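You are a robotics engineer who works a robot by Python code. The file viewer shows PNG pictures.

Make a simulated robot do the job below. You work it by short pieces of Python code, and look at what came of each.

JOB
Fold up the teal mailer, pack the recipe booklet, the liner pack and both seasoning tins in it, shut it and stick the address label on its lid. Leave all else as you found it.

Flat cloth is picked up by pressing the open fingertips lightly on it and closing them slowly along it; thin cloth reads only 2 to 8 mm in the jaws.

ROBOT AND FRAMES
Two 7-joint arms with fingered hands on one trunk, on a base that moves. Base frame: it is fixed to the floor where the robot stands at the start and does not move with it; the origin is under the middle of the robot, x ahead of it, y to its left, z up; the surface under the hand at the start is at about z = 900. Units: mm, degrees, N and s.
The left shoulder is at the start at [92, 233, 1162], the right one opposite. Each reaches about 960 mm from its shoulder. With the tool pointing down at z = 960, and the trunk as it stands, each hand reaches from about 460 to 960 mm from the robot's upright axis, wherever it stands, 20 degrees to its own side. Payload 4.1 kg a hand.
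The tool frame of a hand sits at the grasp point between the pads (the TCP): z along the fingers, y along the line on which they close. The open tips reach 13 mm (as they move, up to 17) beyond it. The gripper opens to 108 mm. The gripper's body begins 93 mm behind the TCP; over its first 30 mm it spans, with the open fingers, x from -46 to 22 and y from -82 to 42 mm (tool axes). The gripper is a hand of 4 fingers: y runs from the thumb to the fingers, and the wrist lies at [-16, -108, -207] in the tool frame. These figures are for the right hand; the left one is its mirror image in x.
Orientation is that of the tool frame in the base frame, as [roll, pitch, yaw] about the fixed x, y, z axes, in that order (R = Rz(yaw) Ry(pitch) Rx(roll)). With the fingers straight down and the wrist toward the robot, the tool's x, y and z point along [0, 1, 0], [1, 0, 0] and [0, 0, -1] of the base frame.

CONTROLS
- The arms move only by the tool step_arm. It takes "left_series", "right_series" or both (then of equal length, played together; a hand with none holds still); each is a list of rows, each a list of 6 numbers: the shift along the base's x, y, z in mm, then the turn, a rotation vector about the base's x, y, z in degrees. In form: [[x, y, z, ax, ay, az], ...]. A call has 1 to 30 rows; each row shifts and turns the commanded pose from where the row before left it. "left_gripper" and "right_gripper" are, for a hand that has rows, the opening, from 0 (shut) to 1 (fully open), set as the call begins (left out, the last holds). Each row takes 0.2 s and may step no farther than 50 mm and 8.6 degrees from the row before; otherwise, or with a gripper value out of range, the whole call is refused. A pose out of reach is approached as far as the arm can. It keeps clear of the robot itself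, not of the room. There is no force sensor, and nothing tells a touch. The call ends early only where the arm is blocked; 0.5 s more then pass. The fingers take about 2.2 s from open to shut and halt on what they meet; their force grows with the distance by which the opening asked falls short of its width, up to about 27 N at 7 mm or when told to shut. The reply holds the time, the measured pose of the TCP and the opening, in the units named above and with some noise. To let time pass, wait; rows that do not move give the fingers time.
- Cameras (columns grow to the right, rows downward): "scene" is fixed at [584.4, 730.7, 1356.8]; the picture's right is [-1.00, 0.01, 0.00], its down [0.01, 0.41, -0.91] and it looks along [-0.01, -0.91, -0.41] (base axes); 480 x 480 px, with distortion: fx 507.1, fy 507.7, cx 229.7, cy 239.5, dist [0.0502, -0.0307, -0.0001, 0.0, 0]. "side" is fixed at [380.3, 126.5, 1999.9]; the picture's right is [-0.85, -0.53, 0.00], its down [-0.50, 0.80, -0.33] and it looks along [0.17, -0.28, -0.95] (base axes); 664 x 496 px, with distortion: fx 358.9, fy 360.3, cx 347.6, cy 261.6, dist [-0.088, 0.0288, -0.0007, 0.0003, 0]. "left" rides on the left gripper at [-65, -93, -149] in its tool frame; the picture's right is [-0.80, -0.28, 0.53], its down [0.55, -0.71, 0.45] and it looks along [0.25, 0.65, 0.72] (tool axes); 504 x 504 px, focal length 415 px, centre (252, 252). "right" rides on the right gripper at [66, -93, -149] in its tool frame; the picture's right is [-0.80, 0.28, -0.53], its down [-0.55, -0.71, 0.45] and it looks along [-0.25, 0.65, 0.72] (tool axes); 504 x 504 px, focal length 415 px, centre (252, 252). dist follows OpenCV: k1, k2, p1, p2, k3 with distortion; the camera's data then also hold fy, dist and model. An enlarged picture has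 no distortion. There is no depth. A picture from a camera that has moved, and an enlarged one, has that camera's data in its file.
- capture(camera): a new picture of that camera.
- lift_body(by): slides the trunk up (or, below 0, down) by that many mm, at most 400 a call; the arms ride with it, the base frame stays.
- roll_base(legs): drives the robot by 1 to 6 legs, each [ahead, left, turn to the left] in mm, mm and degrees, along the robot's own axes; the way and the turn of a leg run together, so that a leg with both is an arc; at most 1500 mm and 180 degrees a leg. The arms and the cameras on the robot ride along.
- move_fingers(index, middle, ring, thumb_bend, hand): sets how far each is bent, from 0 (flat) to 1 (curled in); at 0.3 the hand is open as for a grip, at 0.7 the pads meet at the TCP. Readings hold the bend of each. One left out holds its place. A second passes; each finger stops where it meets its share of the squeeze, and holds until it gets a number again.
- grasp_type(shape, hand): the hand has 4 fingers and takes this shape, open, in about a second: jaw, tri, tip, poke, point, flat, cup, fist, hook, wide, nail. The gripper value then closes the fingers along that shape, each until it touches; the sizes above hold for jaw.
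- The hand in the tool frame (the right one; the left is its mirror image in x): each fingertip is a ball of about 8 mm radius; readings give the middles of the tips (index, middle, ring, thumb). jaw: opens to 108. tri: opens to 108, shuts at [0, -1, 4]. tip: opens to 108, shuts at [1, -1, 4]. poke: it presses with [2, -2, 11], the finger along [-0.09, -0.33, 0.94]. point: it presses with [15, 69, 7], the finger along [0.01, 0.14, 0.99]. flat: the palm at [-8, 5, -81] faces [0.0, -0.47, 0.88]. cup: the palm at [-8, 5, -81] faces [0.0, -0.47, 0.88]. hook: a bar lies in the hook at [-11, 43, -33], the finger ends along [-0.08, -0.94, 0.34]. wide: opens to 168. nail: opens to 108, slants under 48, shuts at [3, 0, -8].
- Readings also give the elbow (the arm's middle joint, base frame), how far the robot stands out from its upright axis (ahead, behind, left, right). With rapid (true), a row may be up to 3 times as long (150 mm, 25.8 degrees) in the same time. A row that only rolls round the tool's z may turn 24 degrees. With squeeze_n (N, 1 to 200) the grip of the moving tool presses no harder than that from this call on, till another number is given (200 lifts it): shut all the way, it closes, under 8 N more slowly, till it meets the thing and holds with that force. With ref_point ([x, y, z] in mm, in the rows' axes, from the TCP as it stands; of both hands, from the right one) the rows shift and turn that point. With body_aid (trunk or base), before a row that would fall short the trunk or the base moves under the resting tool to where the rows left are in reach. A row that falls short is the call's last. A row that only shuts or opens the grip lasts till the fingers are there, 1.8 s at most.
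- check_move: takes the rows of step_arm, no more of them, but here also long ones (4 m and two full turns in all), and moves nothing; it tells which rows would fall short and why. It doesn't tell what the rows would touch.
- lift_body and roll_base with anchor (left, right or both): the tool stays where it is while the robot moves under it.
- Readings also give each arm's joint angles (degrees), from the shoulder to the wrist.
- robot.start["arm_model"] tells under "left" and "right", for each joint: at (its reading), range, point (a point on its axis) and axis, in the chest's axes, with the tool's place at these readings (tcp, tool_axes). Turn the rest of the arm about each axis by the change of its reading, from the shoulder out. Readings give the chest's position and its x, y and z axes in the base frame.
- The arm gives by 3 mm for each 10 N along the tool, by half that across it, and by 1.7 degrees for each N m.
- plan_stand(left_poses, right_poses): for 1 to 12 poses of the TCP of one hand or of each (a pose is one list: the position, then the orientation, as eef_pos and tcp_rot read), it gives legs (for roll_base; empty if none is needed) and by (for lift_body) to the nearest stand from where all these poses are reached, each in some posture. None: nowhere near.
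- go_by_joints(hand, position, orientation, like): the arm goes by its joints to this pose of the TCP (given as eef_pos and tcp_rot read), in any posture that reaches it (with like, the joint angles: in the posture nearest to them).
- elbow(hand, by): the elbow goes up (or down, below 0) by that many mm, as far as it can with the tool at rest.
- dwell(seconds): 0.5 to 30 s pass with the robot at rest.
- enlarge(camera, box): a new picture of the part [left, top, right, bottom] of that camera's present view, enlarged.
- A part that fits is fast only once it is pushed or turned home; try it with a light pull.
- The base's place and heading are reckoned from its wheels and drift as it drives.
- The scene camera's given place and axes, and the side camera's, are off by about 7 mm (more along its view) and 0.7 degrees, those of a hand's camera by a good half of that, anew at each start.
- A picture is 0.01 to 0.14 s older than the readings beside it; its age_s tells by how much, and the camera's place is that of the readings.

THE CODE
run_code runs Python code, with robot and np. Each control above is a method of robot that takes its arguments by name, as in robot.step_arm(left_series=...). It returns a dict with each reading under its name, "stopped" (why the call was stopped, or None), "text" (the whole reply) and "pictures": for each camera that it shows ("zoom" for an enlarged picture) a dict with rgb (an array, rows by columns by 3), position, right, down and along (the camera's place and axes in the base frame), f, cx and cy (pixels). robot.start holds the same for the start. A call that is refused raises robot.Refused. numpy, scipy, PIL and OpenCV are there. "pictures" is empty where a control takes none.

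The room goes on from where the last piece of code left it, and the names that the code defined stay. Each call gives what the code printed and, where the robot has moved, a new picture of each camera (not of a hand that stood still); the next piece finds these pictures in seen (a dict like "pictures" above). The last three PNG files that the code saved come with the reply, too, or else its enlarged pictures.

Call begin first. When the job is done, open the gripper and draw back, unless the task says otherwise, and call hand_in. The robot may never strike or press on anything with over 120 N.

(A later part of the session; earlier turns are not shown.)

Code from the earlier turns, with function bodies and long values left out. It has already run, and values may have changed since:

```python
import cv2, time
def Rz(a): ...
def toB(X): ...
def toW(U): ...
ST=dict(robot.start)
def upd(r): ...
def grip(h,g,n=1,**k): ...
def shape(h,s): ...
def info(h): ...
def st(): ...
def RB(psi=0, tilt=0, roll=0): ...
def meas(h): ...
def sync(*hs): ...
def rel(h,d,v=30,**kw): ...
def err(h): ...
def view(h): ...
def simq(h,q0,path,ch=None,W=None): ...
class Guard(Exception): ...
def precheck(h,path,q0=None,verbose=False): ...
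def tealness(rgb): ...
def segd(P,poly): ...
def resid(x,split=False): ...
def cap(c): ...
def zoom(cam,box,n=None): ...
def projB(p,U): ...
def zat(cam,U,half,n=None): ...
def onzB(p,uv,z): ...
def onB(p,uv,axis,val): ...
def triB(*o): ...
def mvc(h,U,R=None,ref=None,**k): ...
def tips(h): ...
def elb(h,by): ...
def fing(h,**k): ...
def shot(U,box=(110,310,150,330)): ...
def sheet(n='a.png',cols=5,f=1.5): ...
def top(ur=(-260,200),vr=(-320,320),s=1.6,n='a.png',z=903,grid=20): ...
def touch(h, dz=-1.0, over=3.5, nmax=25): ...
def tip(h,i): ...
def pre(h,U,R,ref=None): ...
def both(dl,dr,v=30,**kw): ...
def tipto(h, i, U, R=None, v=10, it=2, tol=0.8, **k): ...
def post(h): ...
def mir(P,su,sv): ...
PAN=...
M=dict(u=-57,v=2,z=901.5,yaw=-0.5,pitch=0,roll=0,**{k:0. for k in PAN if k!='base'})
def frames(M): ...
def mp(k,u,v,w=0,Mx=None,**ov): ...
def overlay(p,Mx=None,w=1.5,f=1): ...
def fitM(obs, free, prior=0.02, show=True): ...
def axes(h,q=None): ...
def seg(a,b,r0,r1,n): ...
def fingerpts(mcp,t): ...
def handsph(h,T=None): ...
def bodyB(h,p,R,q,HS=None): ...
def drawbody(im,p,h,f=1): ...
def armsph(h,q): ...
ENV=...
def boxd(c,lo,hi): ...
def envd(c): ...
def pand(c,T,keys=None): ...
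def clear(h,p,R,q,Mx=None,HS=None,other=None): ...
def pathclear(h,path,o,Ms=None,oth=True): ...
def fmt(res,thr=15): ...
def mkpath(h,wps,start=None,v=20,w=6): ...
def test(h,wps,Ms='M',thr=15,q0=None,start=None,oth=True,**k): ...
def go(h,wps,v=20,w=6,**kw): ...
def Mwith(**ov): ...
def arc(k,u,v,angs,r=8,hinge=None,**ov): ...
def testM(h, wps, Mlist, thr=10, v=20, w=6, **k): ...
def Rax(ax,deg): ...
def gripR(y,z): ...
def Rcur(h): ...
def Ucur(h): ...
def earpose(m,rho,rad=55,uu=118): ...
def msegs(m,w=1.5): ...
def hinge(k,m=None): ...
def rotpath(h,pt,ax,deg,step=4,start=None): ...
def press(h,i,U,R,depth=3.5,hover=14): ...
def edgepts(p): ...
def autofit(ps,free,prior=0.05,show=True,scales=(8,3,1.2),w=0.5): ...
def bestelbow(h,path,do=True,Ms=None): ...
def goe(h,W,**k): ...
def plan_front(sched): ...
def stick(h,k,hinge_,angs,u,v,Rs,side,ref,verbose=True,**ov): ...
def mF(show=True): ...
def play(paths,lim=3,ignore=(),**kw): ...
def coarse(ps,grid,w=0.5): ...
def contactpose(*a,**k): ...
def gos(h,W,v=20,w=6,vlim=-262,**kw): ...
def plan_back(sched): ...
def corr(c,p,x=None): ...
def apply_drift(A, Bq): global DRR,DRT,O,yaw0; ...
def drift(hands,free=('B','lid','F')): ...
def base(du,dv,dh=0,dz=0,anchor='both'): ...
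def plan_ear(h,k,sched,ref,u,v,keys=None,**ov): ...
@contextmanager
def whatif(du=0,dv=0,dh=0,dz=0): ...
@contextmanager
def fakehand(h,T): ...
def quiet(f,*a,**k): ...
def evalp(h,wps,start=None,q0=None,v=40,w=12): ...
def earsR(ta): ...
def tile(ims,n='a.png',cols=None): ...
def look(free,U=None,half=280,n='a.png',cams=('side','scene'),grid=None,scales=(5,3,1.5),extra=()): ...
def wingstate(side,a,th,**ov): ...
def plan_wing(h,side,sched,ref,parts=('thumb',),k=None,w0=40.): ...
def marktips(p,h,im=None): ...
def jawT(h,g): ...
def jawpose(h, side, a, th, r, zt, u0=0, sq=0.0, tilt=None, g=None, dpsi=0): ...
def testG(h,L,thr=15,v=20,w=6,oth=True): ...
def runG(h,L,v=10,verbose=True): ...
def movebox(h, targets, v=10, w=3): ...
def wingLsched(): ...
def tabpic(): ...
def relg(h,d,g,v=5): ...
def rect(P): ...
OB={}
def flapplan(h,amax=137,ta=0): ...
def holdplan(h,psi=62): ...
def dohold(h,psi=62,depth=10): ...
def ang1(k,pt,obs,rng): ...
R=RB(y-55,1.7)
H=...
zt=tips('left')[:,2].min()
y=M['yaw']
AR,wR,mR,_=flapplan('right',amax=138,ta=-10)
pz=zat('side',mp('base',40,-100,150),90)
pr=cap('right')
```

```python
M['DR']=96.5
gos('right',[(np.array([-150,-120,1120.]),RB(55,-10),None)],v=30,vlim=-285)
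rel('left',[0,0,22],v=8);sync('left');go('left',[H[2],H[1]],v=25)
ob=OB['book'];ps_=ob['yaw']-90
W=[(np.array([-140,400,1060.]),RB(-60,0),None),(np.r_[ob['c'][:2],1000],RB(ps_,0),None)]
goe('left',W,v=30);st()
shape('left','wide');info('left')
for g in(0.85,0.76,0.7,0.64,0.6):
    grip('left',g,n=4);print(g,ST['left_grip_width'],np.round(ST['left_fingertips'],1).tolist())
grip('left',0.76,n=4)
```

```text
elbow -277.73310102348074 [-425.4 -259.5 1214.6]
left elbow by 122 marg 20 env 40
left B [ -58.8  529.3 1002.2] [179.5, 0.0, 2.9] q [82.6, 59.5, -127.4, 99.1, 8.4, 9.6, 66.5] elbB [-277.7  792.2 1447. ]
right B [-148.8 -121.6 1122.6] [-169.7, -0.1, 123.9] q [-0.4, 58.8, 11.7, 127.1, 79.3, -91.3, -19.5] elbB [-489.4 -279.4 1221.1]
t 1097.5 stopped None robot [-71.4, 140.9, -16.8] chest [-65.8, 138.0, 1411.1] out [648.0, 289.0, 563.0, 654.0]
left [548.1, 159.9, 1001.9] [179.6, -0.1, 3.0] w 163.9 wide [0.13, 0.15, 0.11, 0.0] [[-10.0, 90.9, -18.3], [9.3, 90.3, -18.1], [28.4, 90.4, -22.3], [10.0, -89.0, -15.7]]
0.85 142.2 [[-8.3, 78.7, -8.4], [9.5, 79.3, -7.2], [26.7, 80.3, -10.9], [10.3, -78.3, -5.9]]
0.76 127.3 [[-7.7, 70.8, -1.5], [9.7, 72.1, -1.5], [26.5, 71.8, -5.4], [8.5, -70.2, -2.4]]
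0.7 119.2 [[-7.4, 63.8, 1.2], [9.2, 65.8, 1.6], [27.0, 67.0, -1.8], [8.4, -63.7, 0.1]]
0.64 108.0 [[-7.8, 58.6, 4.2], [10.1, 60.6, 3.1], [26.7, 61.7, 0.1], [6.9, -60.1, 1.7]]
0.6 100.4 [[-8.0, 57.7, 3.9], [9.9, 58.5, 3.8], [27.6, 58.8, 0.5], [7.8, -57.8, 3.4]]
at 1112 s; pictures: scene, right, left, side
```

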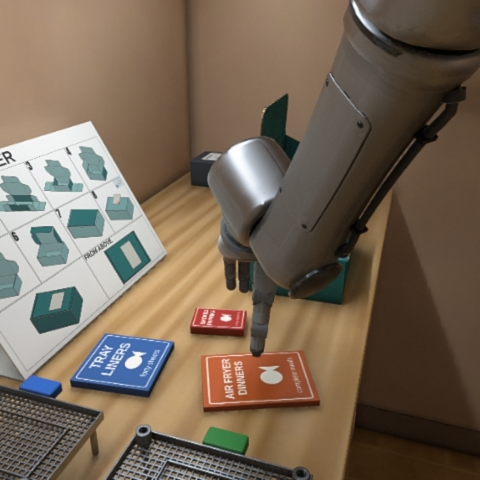

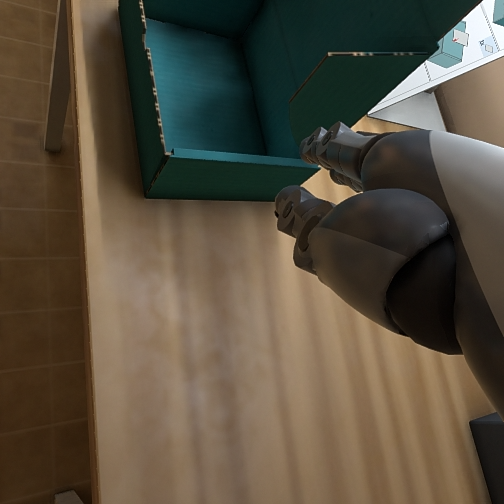

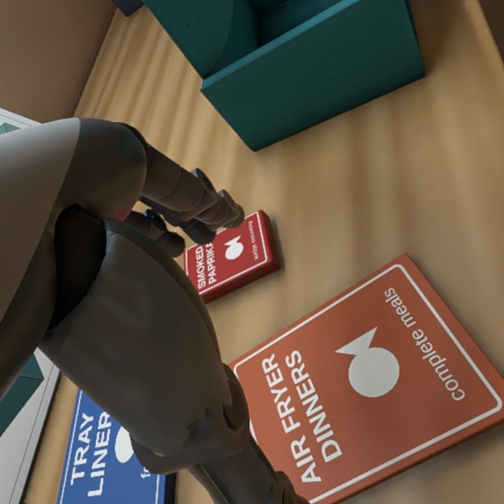

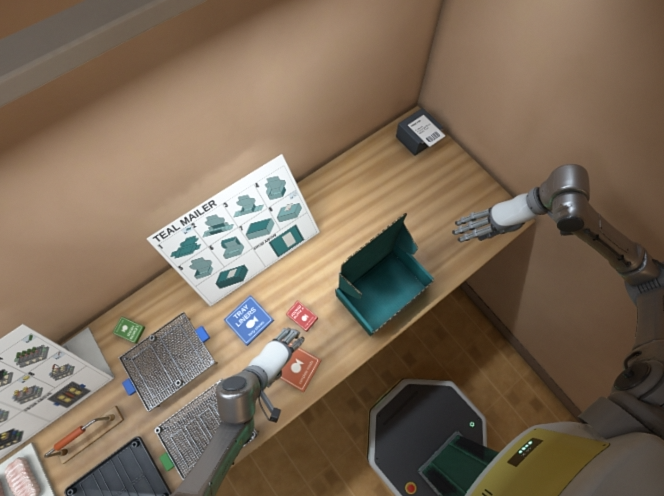

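```python
def obcorners(ob,top=True):
    c=ob['c'];R=Rz(ob['yaw']);return np.array([c+R@[a*ob['L']/2,b*ob['W']/2,0] for a,b in((1,-1),(-1,-1),(-1,1),(1,1))])
def drawob(p,obs,im=None):
    im=np.ascontiguousarray(p['rgb'].copy()) if im is None else im
    for ob in obs:
        uv=projB(p,obcorners(ob));cv2.polylines(im,[(uv*16).astype(np.int32)],True,(0,255,255),1,cv2.LINE_AA,4)
    return im
sync('left');R=RB(ps_,0.5);ref=np.array([7.,0,0])
go('left',[(np.r_[ob['c'][:2],945],R,ref)],v=15);print(err('left'),tips('left'))
pl=cap('left');pz=zat('scene',ob['c'],110);pw=zat('side',ob['c'],110)
tile([marktips(p,'left',drawob(p,[OB['book'],OB['paprika'],OB['liner']])) for p in(pl,pz,pw)])
```

```text
(array([-1.3,  2.8, -0.3]), array([ 0.2, -0. , -0.5])) [[-45.  459.5 945. ]
 [-26.6 466.4 946.1]
 [-10.4 472.3 950.2]
 [-85.4 596.7 947. ]]
at 1116 s; pictures: scene, left, side, a.png
```

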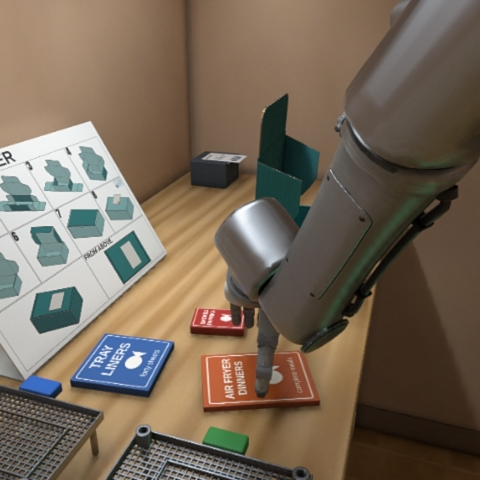

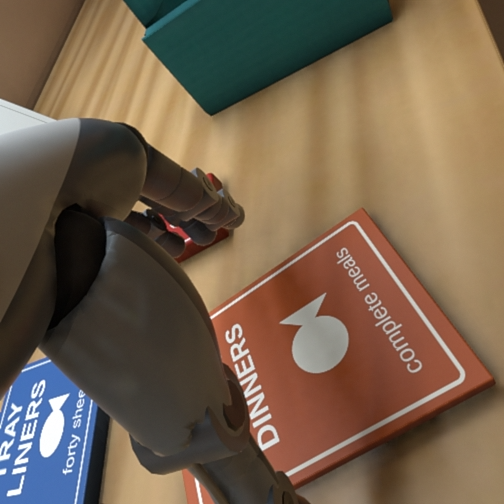

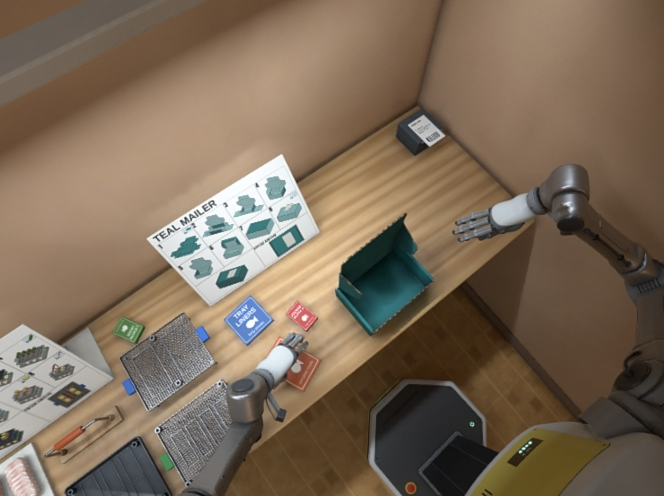

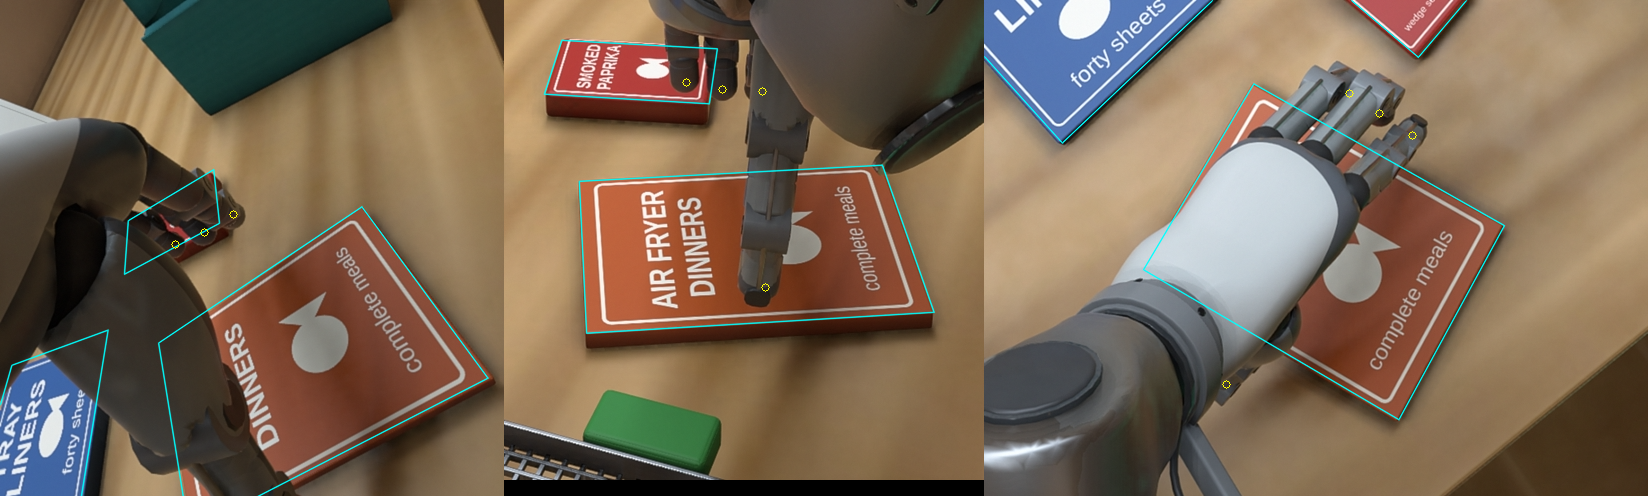

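```python
def fine(h,U,R,ref=None,v=8,it=2,tol=1.0):
    # closed-loop: correct the command by the measured error
    go(h,[(np.array(U,float),R,ref)],v=v)
    for i in range(it):
        p,Rm=meas(h);d=np.array(U,float)-toB(p+(0 if ref is None else Rm@np.asarray(ref,float)))
        if np.linalg.norm(d)<tol: break
        rel(h,d,v=v)
    p,Rm=meas(h);return np.array(U,float)-toB(p+(0 if ref is None else Rm@np.asarray(ref,float)))
print(fine('left',np.r_[ob['c'][:2],922],R,ref))
go('left',[(Ucur('left')+[0,0,-11.5],None,None)],v=4,ignore=('book',));print(tips('left'),err('left'))
grip('left',0.5,n=6,squeeze_n=16);print(ST['left_grip_width'],np.round(tips('left'),1),err('left'))
for i in range(3): rel_=go('left',[(Ucur('left')+[0,0,8],None,None)],v=4,ignore=('book',));print(ST['left_grip_width'])
pl=cap('left');pz=zat('scene',ob['c'],110)
tile([p['rgb'] for p in(pl,pz)])
```

```text
[ 0.3 -0.9 -0. ]
[[-43.3 458.  912.4]
 [-25.  464.3 913.4]
 [ -8.8 470.2 917.5]
 [-83.7 594.7 914.3]] (array([-1.3,  1.2,  1. ]), array([ 0.2, -0. , -0.5]))
100.4 [[-49.6 472.1 909.4]
 [-31.8 478.7 908.8]
 [-15.1 487.2 913.6]
 [-82.  584.6 912.2]] (array([-1. ,  1. ,  2.7]), array([ 0.7,  0.1, -0.3]))
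92.3
62.8
85.3
at 1128 s; pictures: scene, left, side, a.png
```

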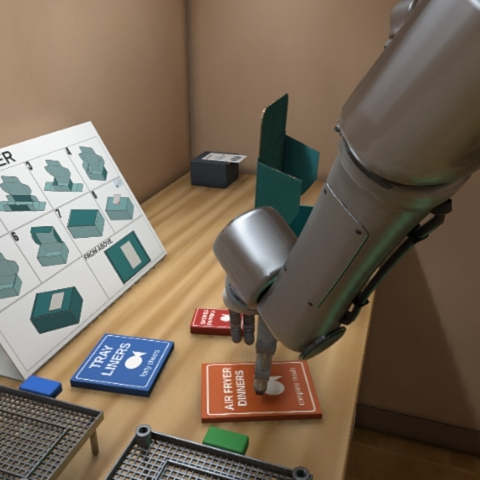

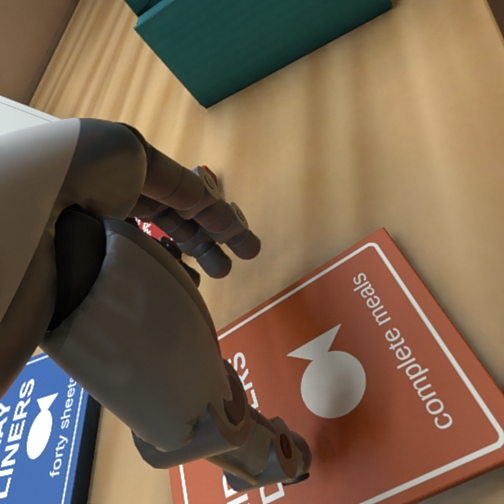

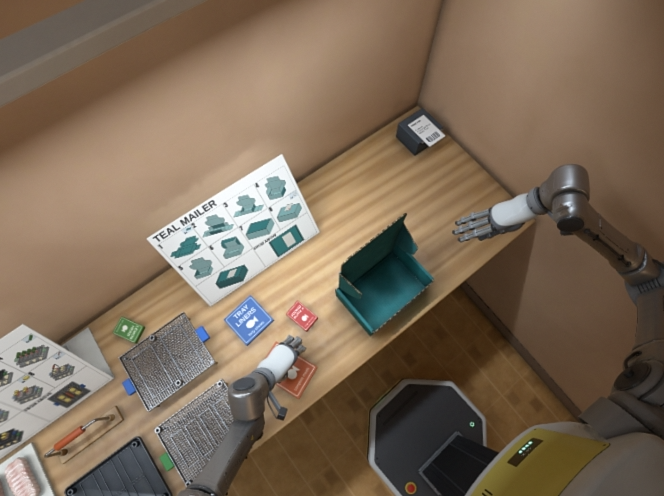

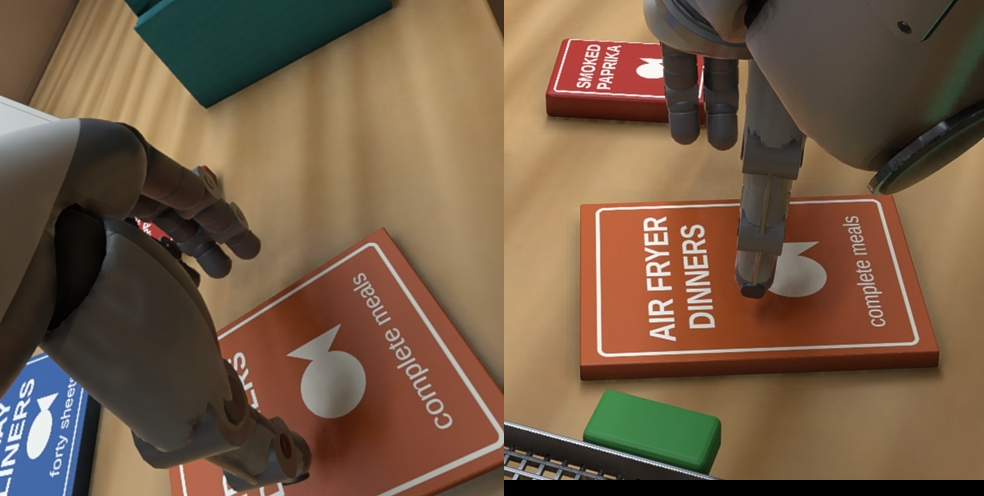

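```python
go('left',[(Ucur('left')+[0,0,15],None,None)],v=10,ignore=('book',),left_gripper=0.76);upd(robot.dwell(seconds=1.2))
def colmask(p,kind):
    h=cv2.cvtColor(np.ascontiguousarray(p['rgb']),cv2.COLOR_RGB2HSV).astype(int);H_,S_,V_=h[...,0],h[...,1],h[...,2]
    return {'book':(H_<12)&(S_>120),'liner':(H_>100)&(H_<120)&(S_>90),'paprika':((H_>170)|(H_<4))&(S_>110),'herb':(H_>40)&(H_<75)&(S_>90)}[kind]
def fitob(ob,obs):
    # obs: [(picture, corner index, (x,y))]
    from scipy.optimize import least_squares
    def f(x):
        o=dict(ob);o['c']=np.r_[x[:2],ob['c'][2]];o['yaw']=x[2];Cc=obcorners(o)
        return np.concatenate([(projB(p,Cc[i])[0]-uv)*np.dot(toW(Cc[i])-p['position'],p['along'])/p['f'] for p,i,uv in obs])
    r=least_squares(f,np.r_[ob['c'][:2],ob['yaw']]);ob['c']=np.r_[r.x[:2],ob['c'][2]];ob['yaw']=r.x[2];print(ob,np.round(r.fun,1))
fitob(ob,[(pz,0,(77,205)),(pz,1,(389,195)),(pz,2,(435,352)),(pz,3,(77,364)),(pl,1,(385,228))])
ENV['book']=([-155,465,900],[25,622,909])
R=RB(ob['yaw']-90,2.2)
print(fine('left',np.r_[ob['c'][:2],924],R,ref),np.round(tips('left'),1))
pl=cap('left');pz=zat('scene',ob['c'],110)
tile([marktips(p,'left',drawob(p,[ob])) for p in(pl,pz)])
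```

```text
{'c': array([-64.8, 547.6, 908.9]), 'L': np.float64(148.5), 'W': np.float64(104.3), 'yaw': np.float64(21.526310590639223)} [ 0.7 -0.3  1.   0.3  0.5  0.4 -0.4  0.2 -1.8  0.1]
[ 0.1 -0.5  0.5] [[-53.4 476.2 928.5]
 [-36.2 483.  927.1]
 [-19.6 489.1 931.6]
 [-89.5 614.8 924.9]]
at 1131 s; pictures: scene, left, side, a.png
```

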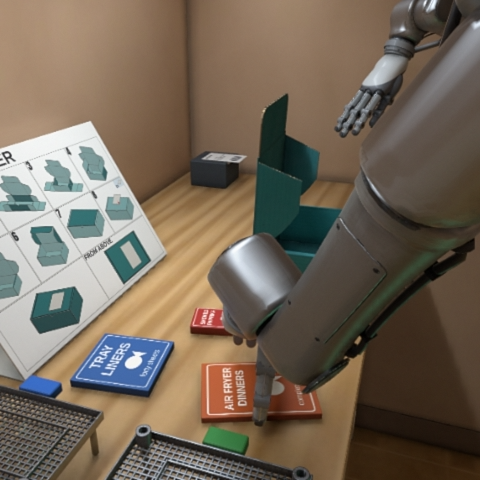

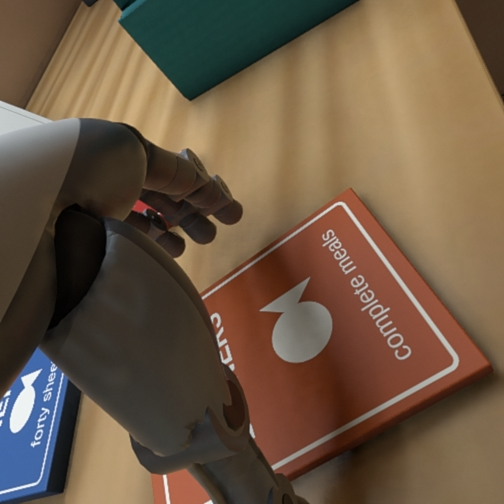

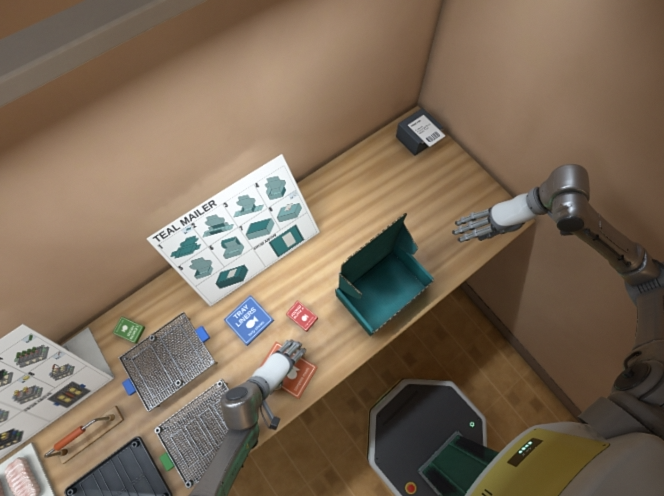

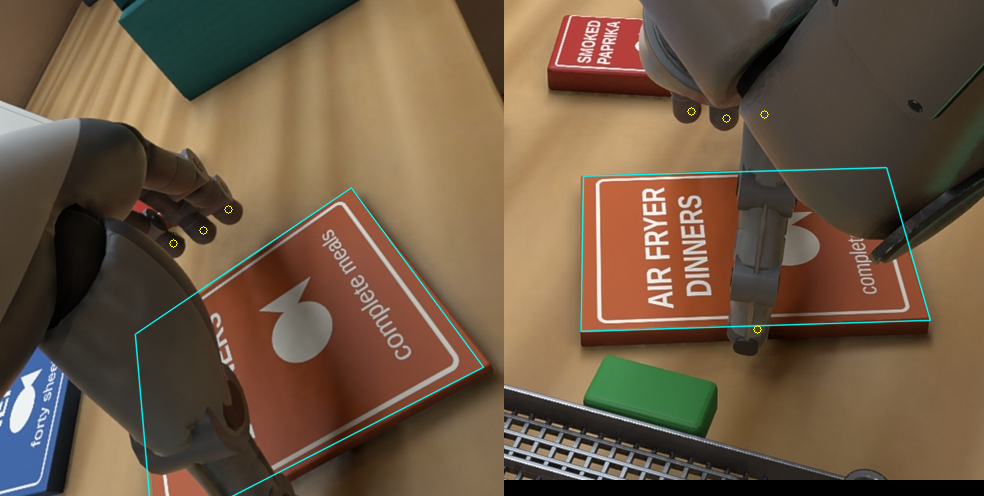

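```python
def relb(h,d,v=4,ig=(),**k): return go(h,[(Ucur(h)+np.array(d,float),None,None)],v=v,ignore=ig,**k)
relb('left',[0,0,-13],ig=('book',));print(np.round(tips('left'),1),err('left'))
grip('left',0.68,n=5);print(ST['left_grip_width'],np.round(tips('left'),1),err('left'))
relb('left',[0,0,-2.5],ig=('book',));print(np.round(tips('left'),1),err('left'))
pl=cap('left');pz=zat('scene',ob['c']+[0,40,0],60)
tile([marktips(p,'left',drawob(p,[ob])) for p in(pl,pz)])
```

```text
[[-54.  476.8 915.4]
 [-36.8 483.6 913.9]
 [-20.2 489.8 918.4]
 [-90.4 615.3 911.7]] (array([-0.8,  1.1, -0.7]), array([-0. ,  0.3, -0. ]))
114.0 [[-56.5 483.  911.3]
 [-39.1 489.  910.2]
 [-22.2 495.8 914.2]
 [-89.3 610.1 907.7]] (array([-1.2,  0.9, -0.6]), array([ 0.1,  0.4, -0.1]))
[[-55.9 481.8 910.5]
 [-38.6 487.8 909.4]
 [-21.6 494.6 913.4]
 [-87.6 607.7 906.8]] (array([-0.6, -0.2,  1.1]), array([ 0.1,  0.4, -0.1]))
at 1135 s; pictures: scene, left, side, a.png
```

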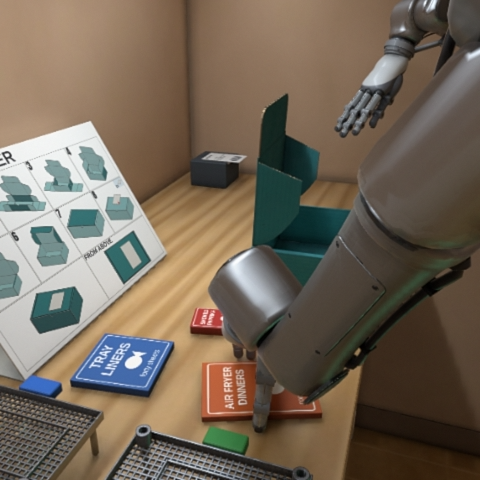

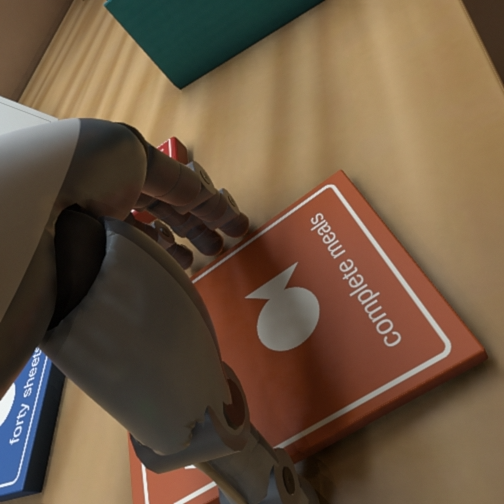

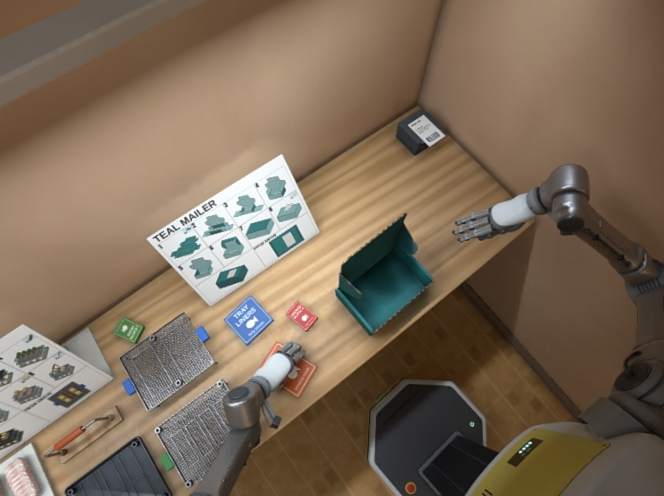

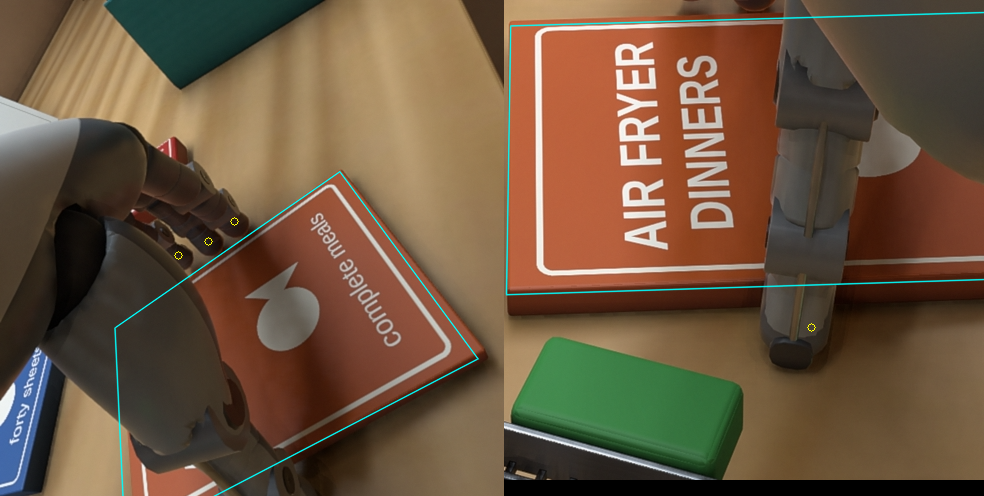

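```python
th=tips('left')[3];axp=Rz(ob['yaw'])@np.array([1,0,0.])
play({'left':rotpath('left',th,axp,0.9,step=1)},ignore=('book',));print(np.round(tips('left'),1),err('left'))
grip('left',0.5,n=6,squeeze_n=10);print(ST['left_grip_width'],np.round(tips('left'),1),err('left'))
relb('left',[0,0,9],ig=('book',),v=3);print(ST['left_grip_width'],np.round(tips('left'),1))
pl=cap('left');pz=zat('scene',ob['c'],100)
tile([p['rgb'] for p in(pl,pz)])
```

```text
[[-56.1 481.4 909.3]
 [-38.7 487.4 908.2]
 [-21.8 494.1 912.3]
 [-87.6 607.4 907.2]] (array([-0.7, -0.6,  1.7]), array([-0.1,  0.2, -0.2]))
98.6 [[-58.4 487.4 909.2]
 [-42.1 494.1 909.5]
 [-25.4 500.6 912.9]
 [-86.8 602.1 908.5]] (array([ 0.3, -1.6,  4.1]), array([ 0. ,  0. , -0.2]))
102.6 [[-58.2 490.  912.5]
 [-41.1 496.9 913.2]
 [-27.1 504.4 917.3]
 [-87.5 604.6 913.7]]
at 1138 s; pictures: scene, left, side, a.png
```

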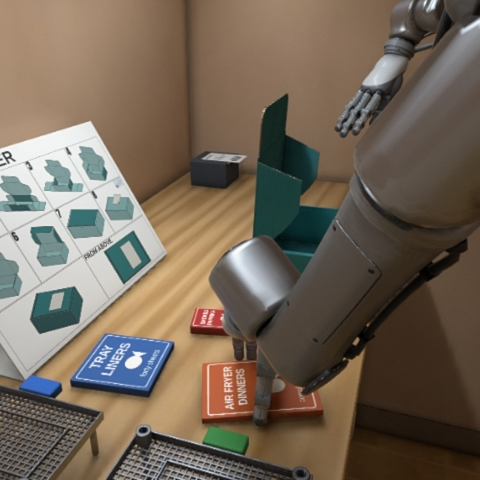

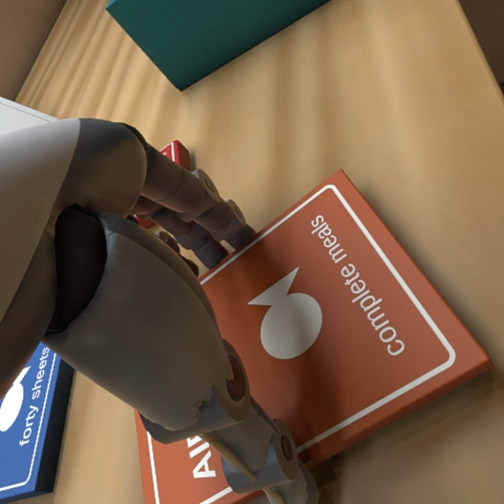

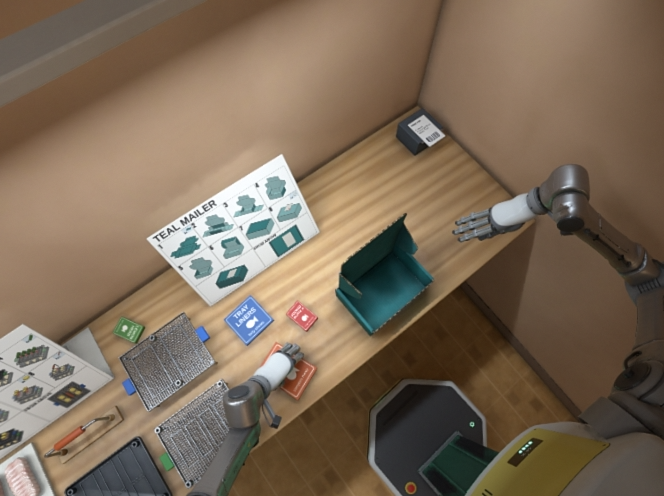

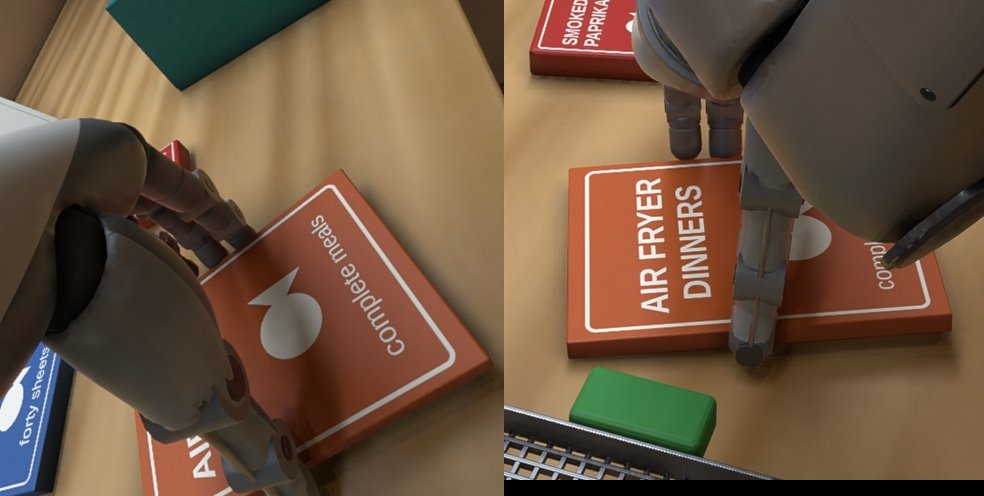

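```python
relb('left',[0,0,12],ig=('book',),v=3);print(ST['left_grip_width'],np.round(ST['left_fingertips'],1).tolist())
a1=[cap('left')['rgb'],zat('scene',ob['c'],100)['rgb']]
upd(robot.dwell(seconds=4));print(ST['left_grip_width'],np.round(ST['left_fingertips'],1).tolist())
pl=cap('left');pz=zat('scene',ob['c'],100)
tile(a1+[pl['rgb'],pz['rgb']])
```

```text
98.5 [[-8.8, 54.6, 4.1], [8.6, 54.8, 4.0], [26.9, 52.7, -0.6], [6.5, -60.4, 1.7]]
98.6 [[-8.1, 54.9, 3.8], [8.6, 54.8, 4.0], [28.3, 52.5, -0.2], [8.5, -62.8, 2.3]]
at 1144 s; pictures: scene, left, side, a.png
```

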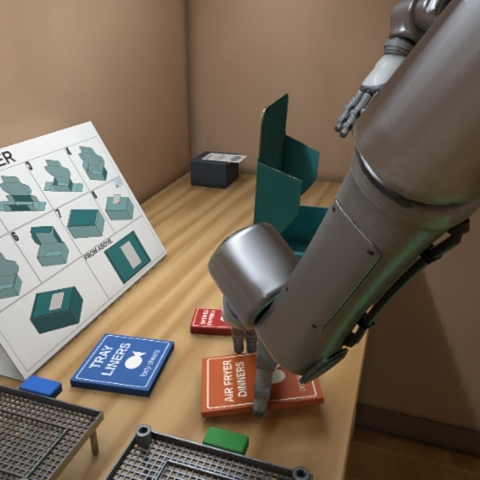

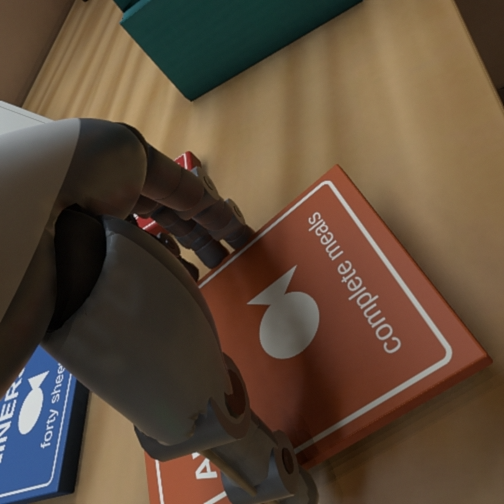

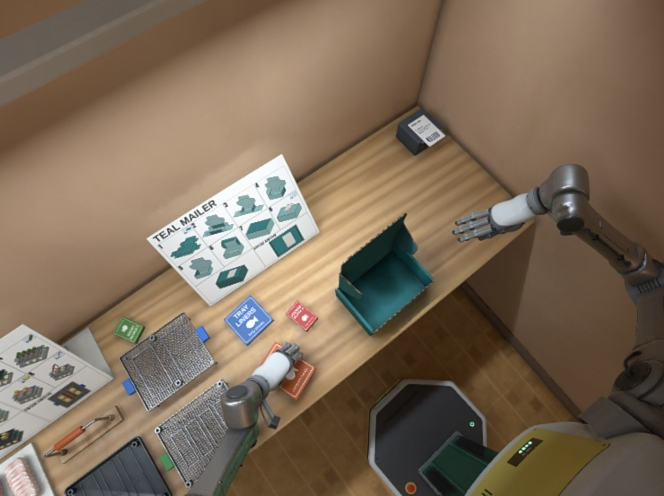

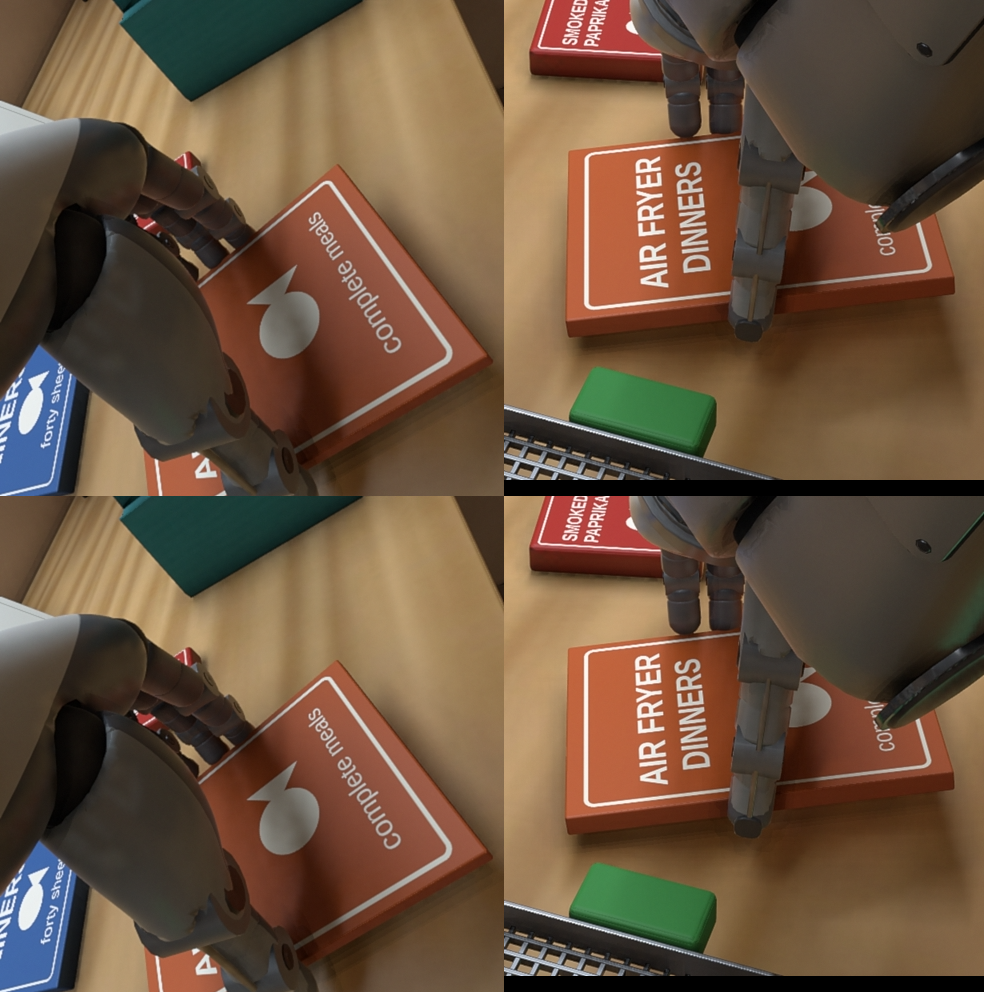

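```python
y=M['yaw'];Rp=RB(y,1.3);U0=Ucur('left')
W=[(U0+[-10,-15,45],None,None),(np.array([-110,440,1020.]),RB(-45,1.3),None),(mp('base',-85,110,118),RB(y-8,1.3),None),(mp('base',-60,-7,115),Rp,None),(mp('base',-3,-7,110),Rp,None),(mp('base',-2,-7,45),Rp,None)]
path,o=test('left',W,thr=15,v=18,w=4)
res=pathclear('left',path,o,M,True);m_,E,_,_,_=precheck('left',path)
if min(d for k,(d,i) in res.items() if k[1] in PAN)>1 and m_>4:
    go('left',W,v=18,w=4,ignore=('book',));print(ST['left_grip_width'],err('left'),np.round(ST['left_fingertips'],1).tolist())
    ps=look([],U=mp('base',0,0,50),half=160,extra=('left','right'))
```

```text
left marg 19 err 0.2 vmin 176 elbclr 261 q [  68.6    6.4 -100.5   85.7   27.   -76.1  111.9] elb [-210.2  497.4 1261.1]
   n 34 thumb-F:10@33 ring-lid:14@29 ring-DL:14@21
83.6 (array([-1.2, -0.3,  1.2]), array([-0. ,  0.2, -0.3])) [[-9.6, 48.8, 5.0], [8.6, 49.1, 4.1], [27.7, 51.6, 0.3], [6.4, -49.1, 3.3]]
at 1151 s; pictures: scene, left, side, a.png
```

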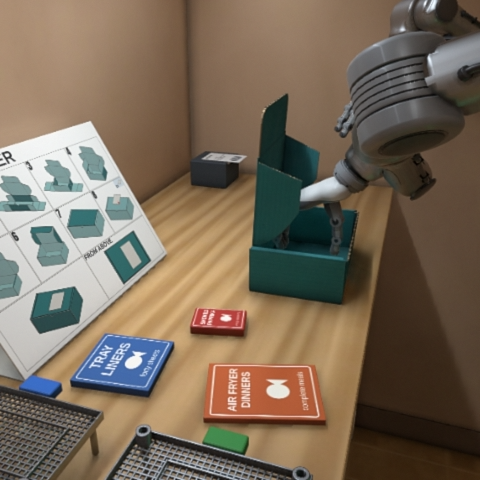

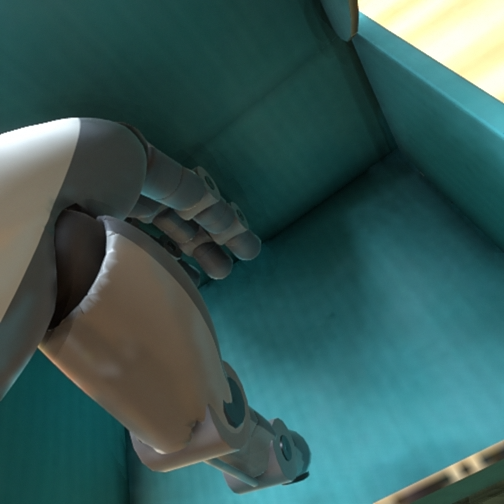

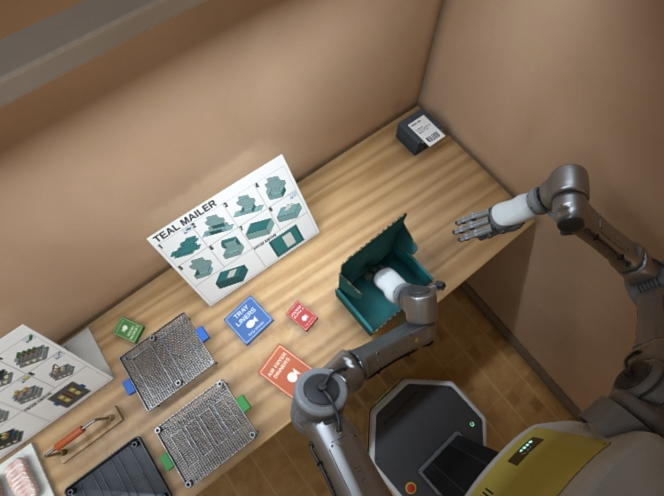

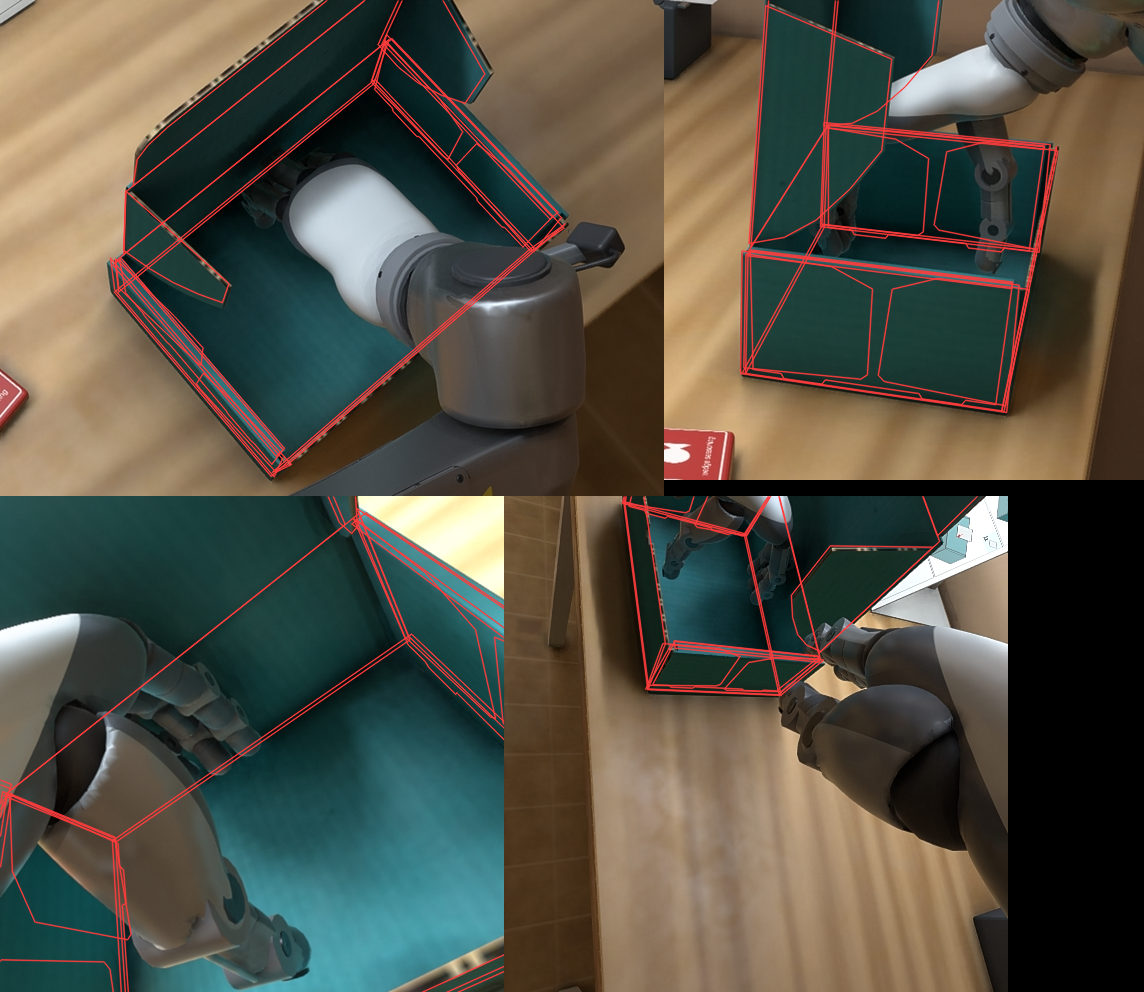

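```python
go('left',[W[4],W[3],W[2],W[1]],v=25)
pz=zat('scene',ob['c'],110);pw=zat('side',ob['c'],110)
grip('left',0.95,n=8)
print(ST['left_bend'],np.round(ST['left_fingertips'],1).tolist())
for b in(0.22,0.3,0.42):
    fing('left',index=b,middle=b,thumb_bend=b-0.05);upd(robot.dwell(seconds=0.6));print(b,ST['left_grip_width'],ST['left_bend'],np.round(ST['left_fingertips'],1).tolist())
tile([pz['rgb'],pw['rgb'],cap('left')['rgb']])
```

```text
[0.15, 0.16, 0.14, 0.0] [[-9.4, 87.4, -14.6], [10.0, 87.2, -15.5], [28.0, 87.9, -18.8], [9.5, -88.7, -14.5]]
0.22 135.9 [0.21, 0.22, 0.14, 0.21] [[-9.9, 77.9, -4.0], [10.3, 78.4, -2.6], [28.0, 87.9, -18.8], [9.0, -71.9, -1.5]]
0.3 110.2 [0.32, 0.3, 0.14, 0.23] [[-7.7, 59.1, 4.3], [10.0, 62.1, 3.9], [28.0, 87.9, -18.8], [7.7, -64.0, 0.1]]
0.42 84.9 [0.41, 0.42, 0.14, 0.38] [[-8.3, 46.5, 5.2], [9.3, 45.5, 4.1], [28.0, 87.9, -18.8], [6.9, -51.6, 3.1]]
at 1165 s; pictures: scene, left, side, a.png
```

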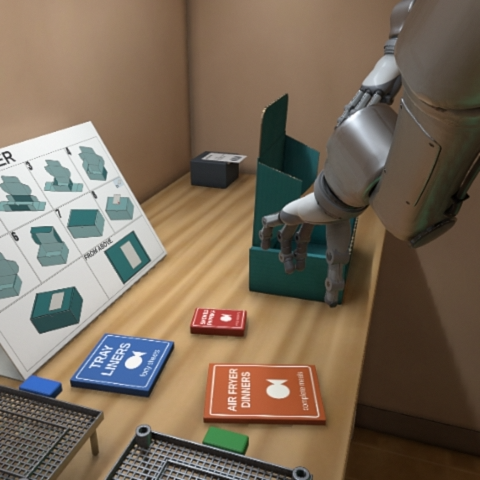

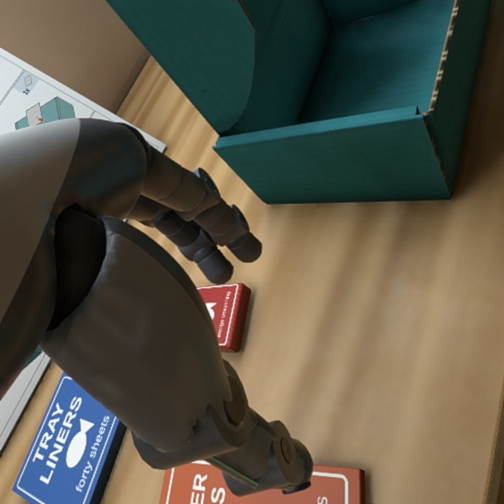

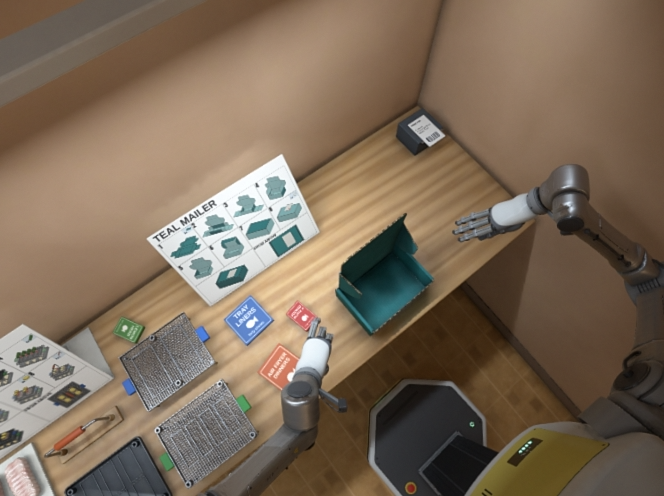

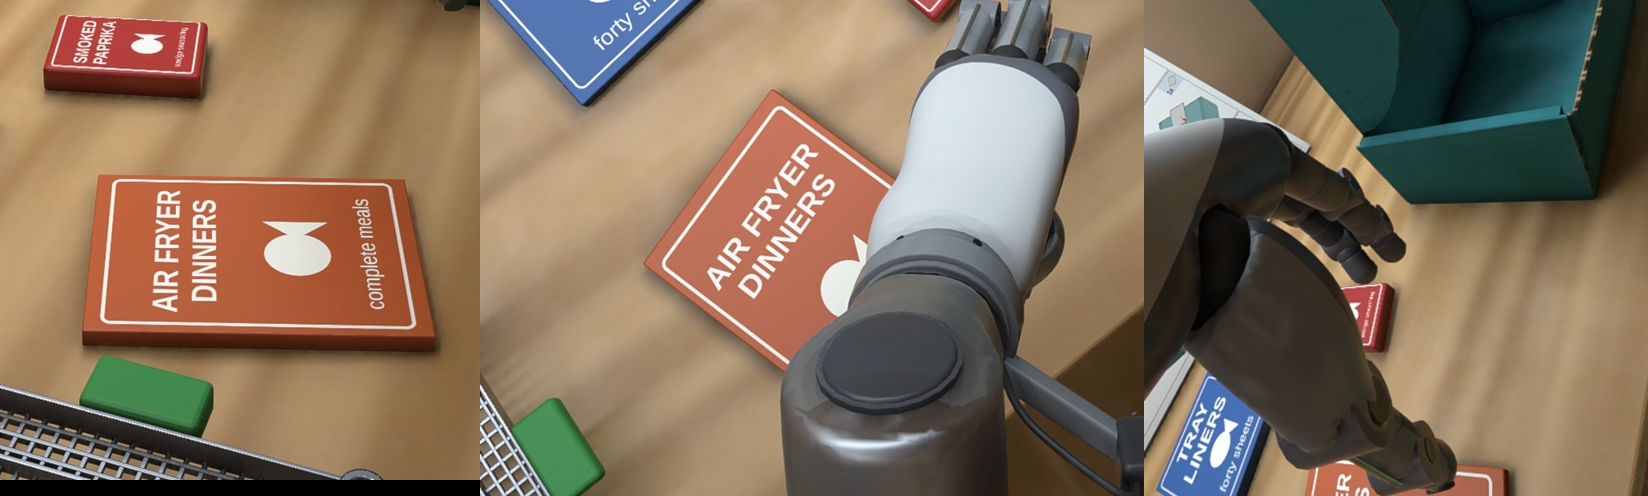

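```python
fitob(ob,[(pz,0,(98,175)),(pz,1,(404,180)),(pz,2,(435,337)),(pz,3,(82,331)),(pw,0,(772-480,89)),(pw,3,(644-480,264))])
go('left',[(np.array([-130,470,1000.]),RB(12,0),None)],v=25)
ims=[]
for b,t in((0.3,0.3),(0.36,0.22),(0.26,0.38)):
    fing('left',index=b,middle=b,thumb_bend=t);upd(robot.dwell(seconds=0.6));print(b,t,ST['left_grip_width'],np.round(ST['left_fingertips'],1).tolist())
    p=zat('scene',Ucur('left')+[0,0,30],85);ims.append(marktips(p,'left',p['rgb'].copy()))
tile(ims)
```

```text
{'c': array([-72. , 550.4, 908.9]), 'L': np.float64(148.5), 'W': np.float64(104.3), 'yaw': np.float64(17.730126943670253)} [ 0.   0.4  0.2 -0.1  0.3 -0.   0.1  0.1 -0.2 -0.  -0.1 -0.5]
0.3 0.3 100.1 [[-7.9, 53.4, 6.6], [10.1, 62.2, 4.8], [28.0, 87.9, -18.8], [7.8, -62.1, 1.8]]
0.36 0.22 107.0 [[-9.1, 53.3, 4.1], [9.6, 53.3, 4.0], [28.0, 87.9, -18.8], [8.4, -66.7, -0.3]]
0.26 0.38 101.7 [[-8.6, 52.7, 3.9], [10.4, 69.2, 3.4], [28.0, 87.9, -18.8], [8.0, -62.1, 0.4]]
at 1173 s; pictures: scene, left, side, a.png
```

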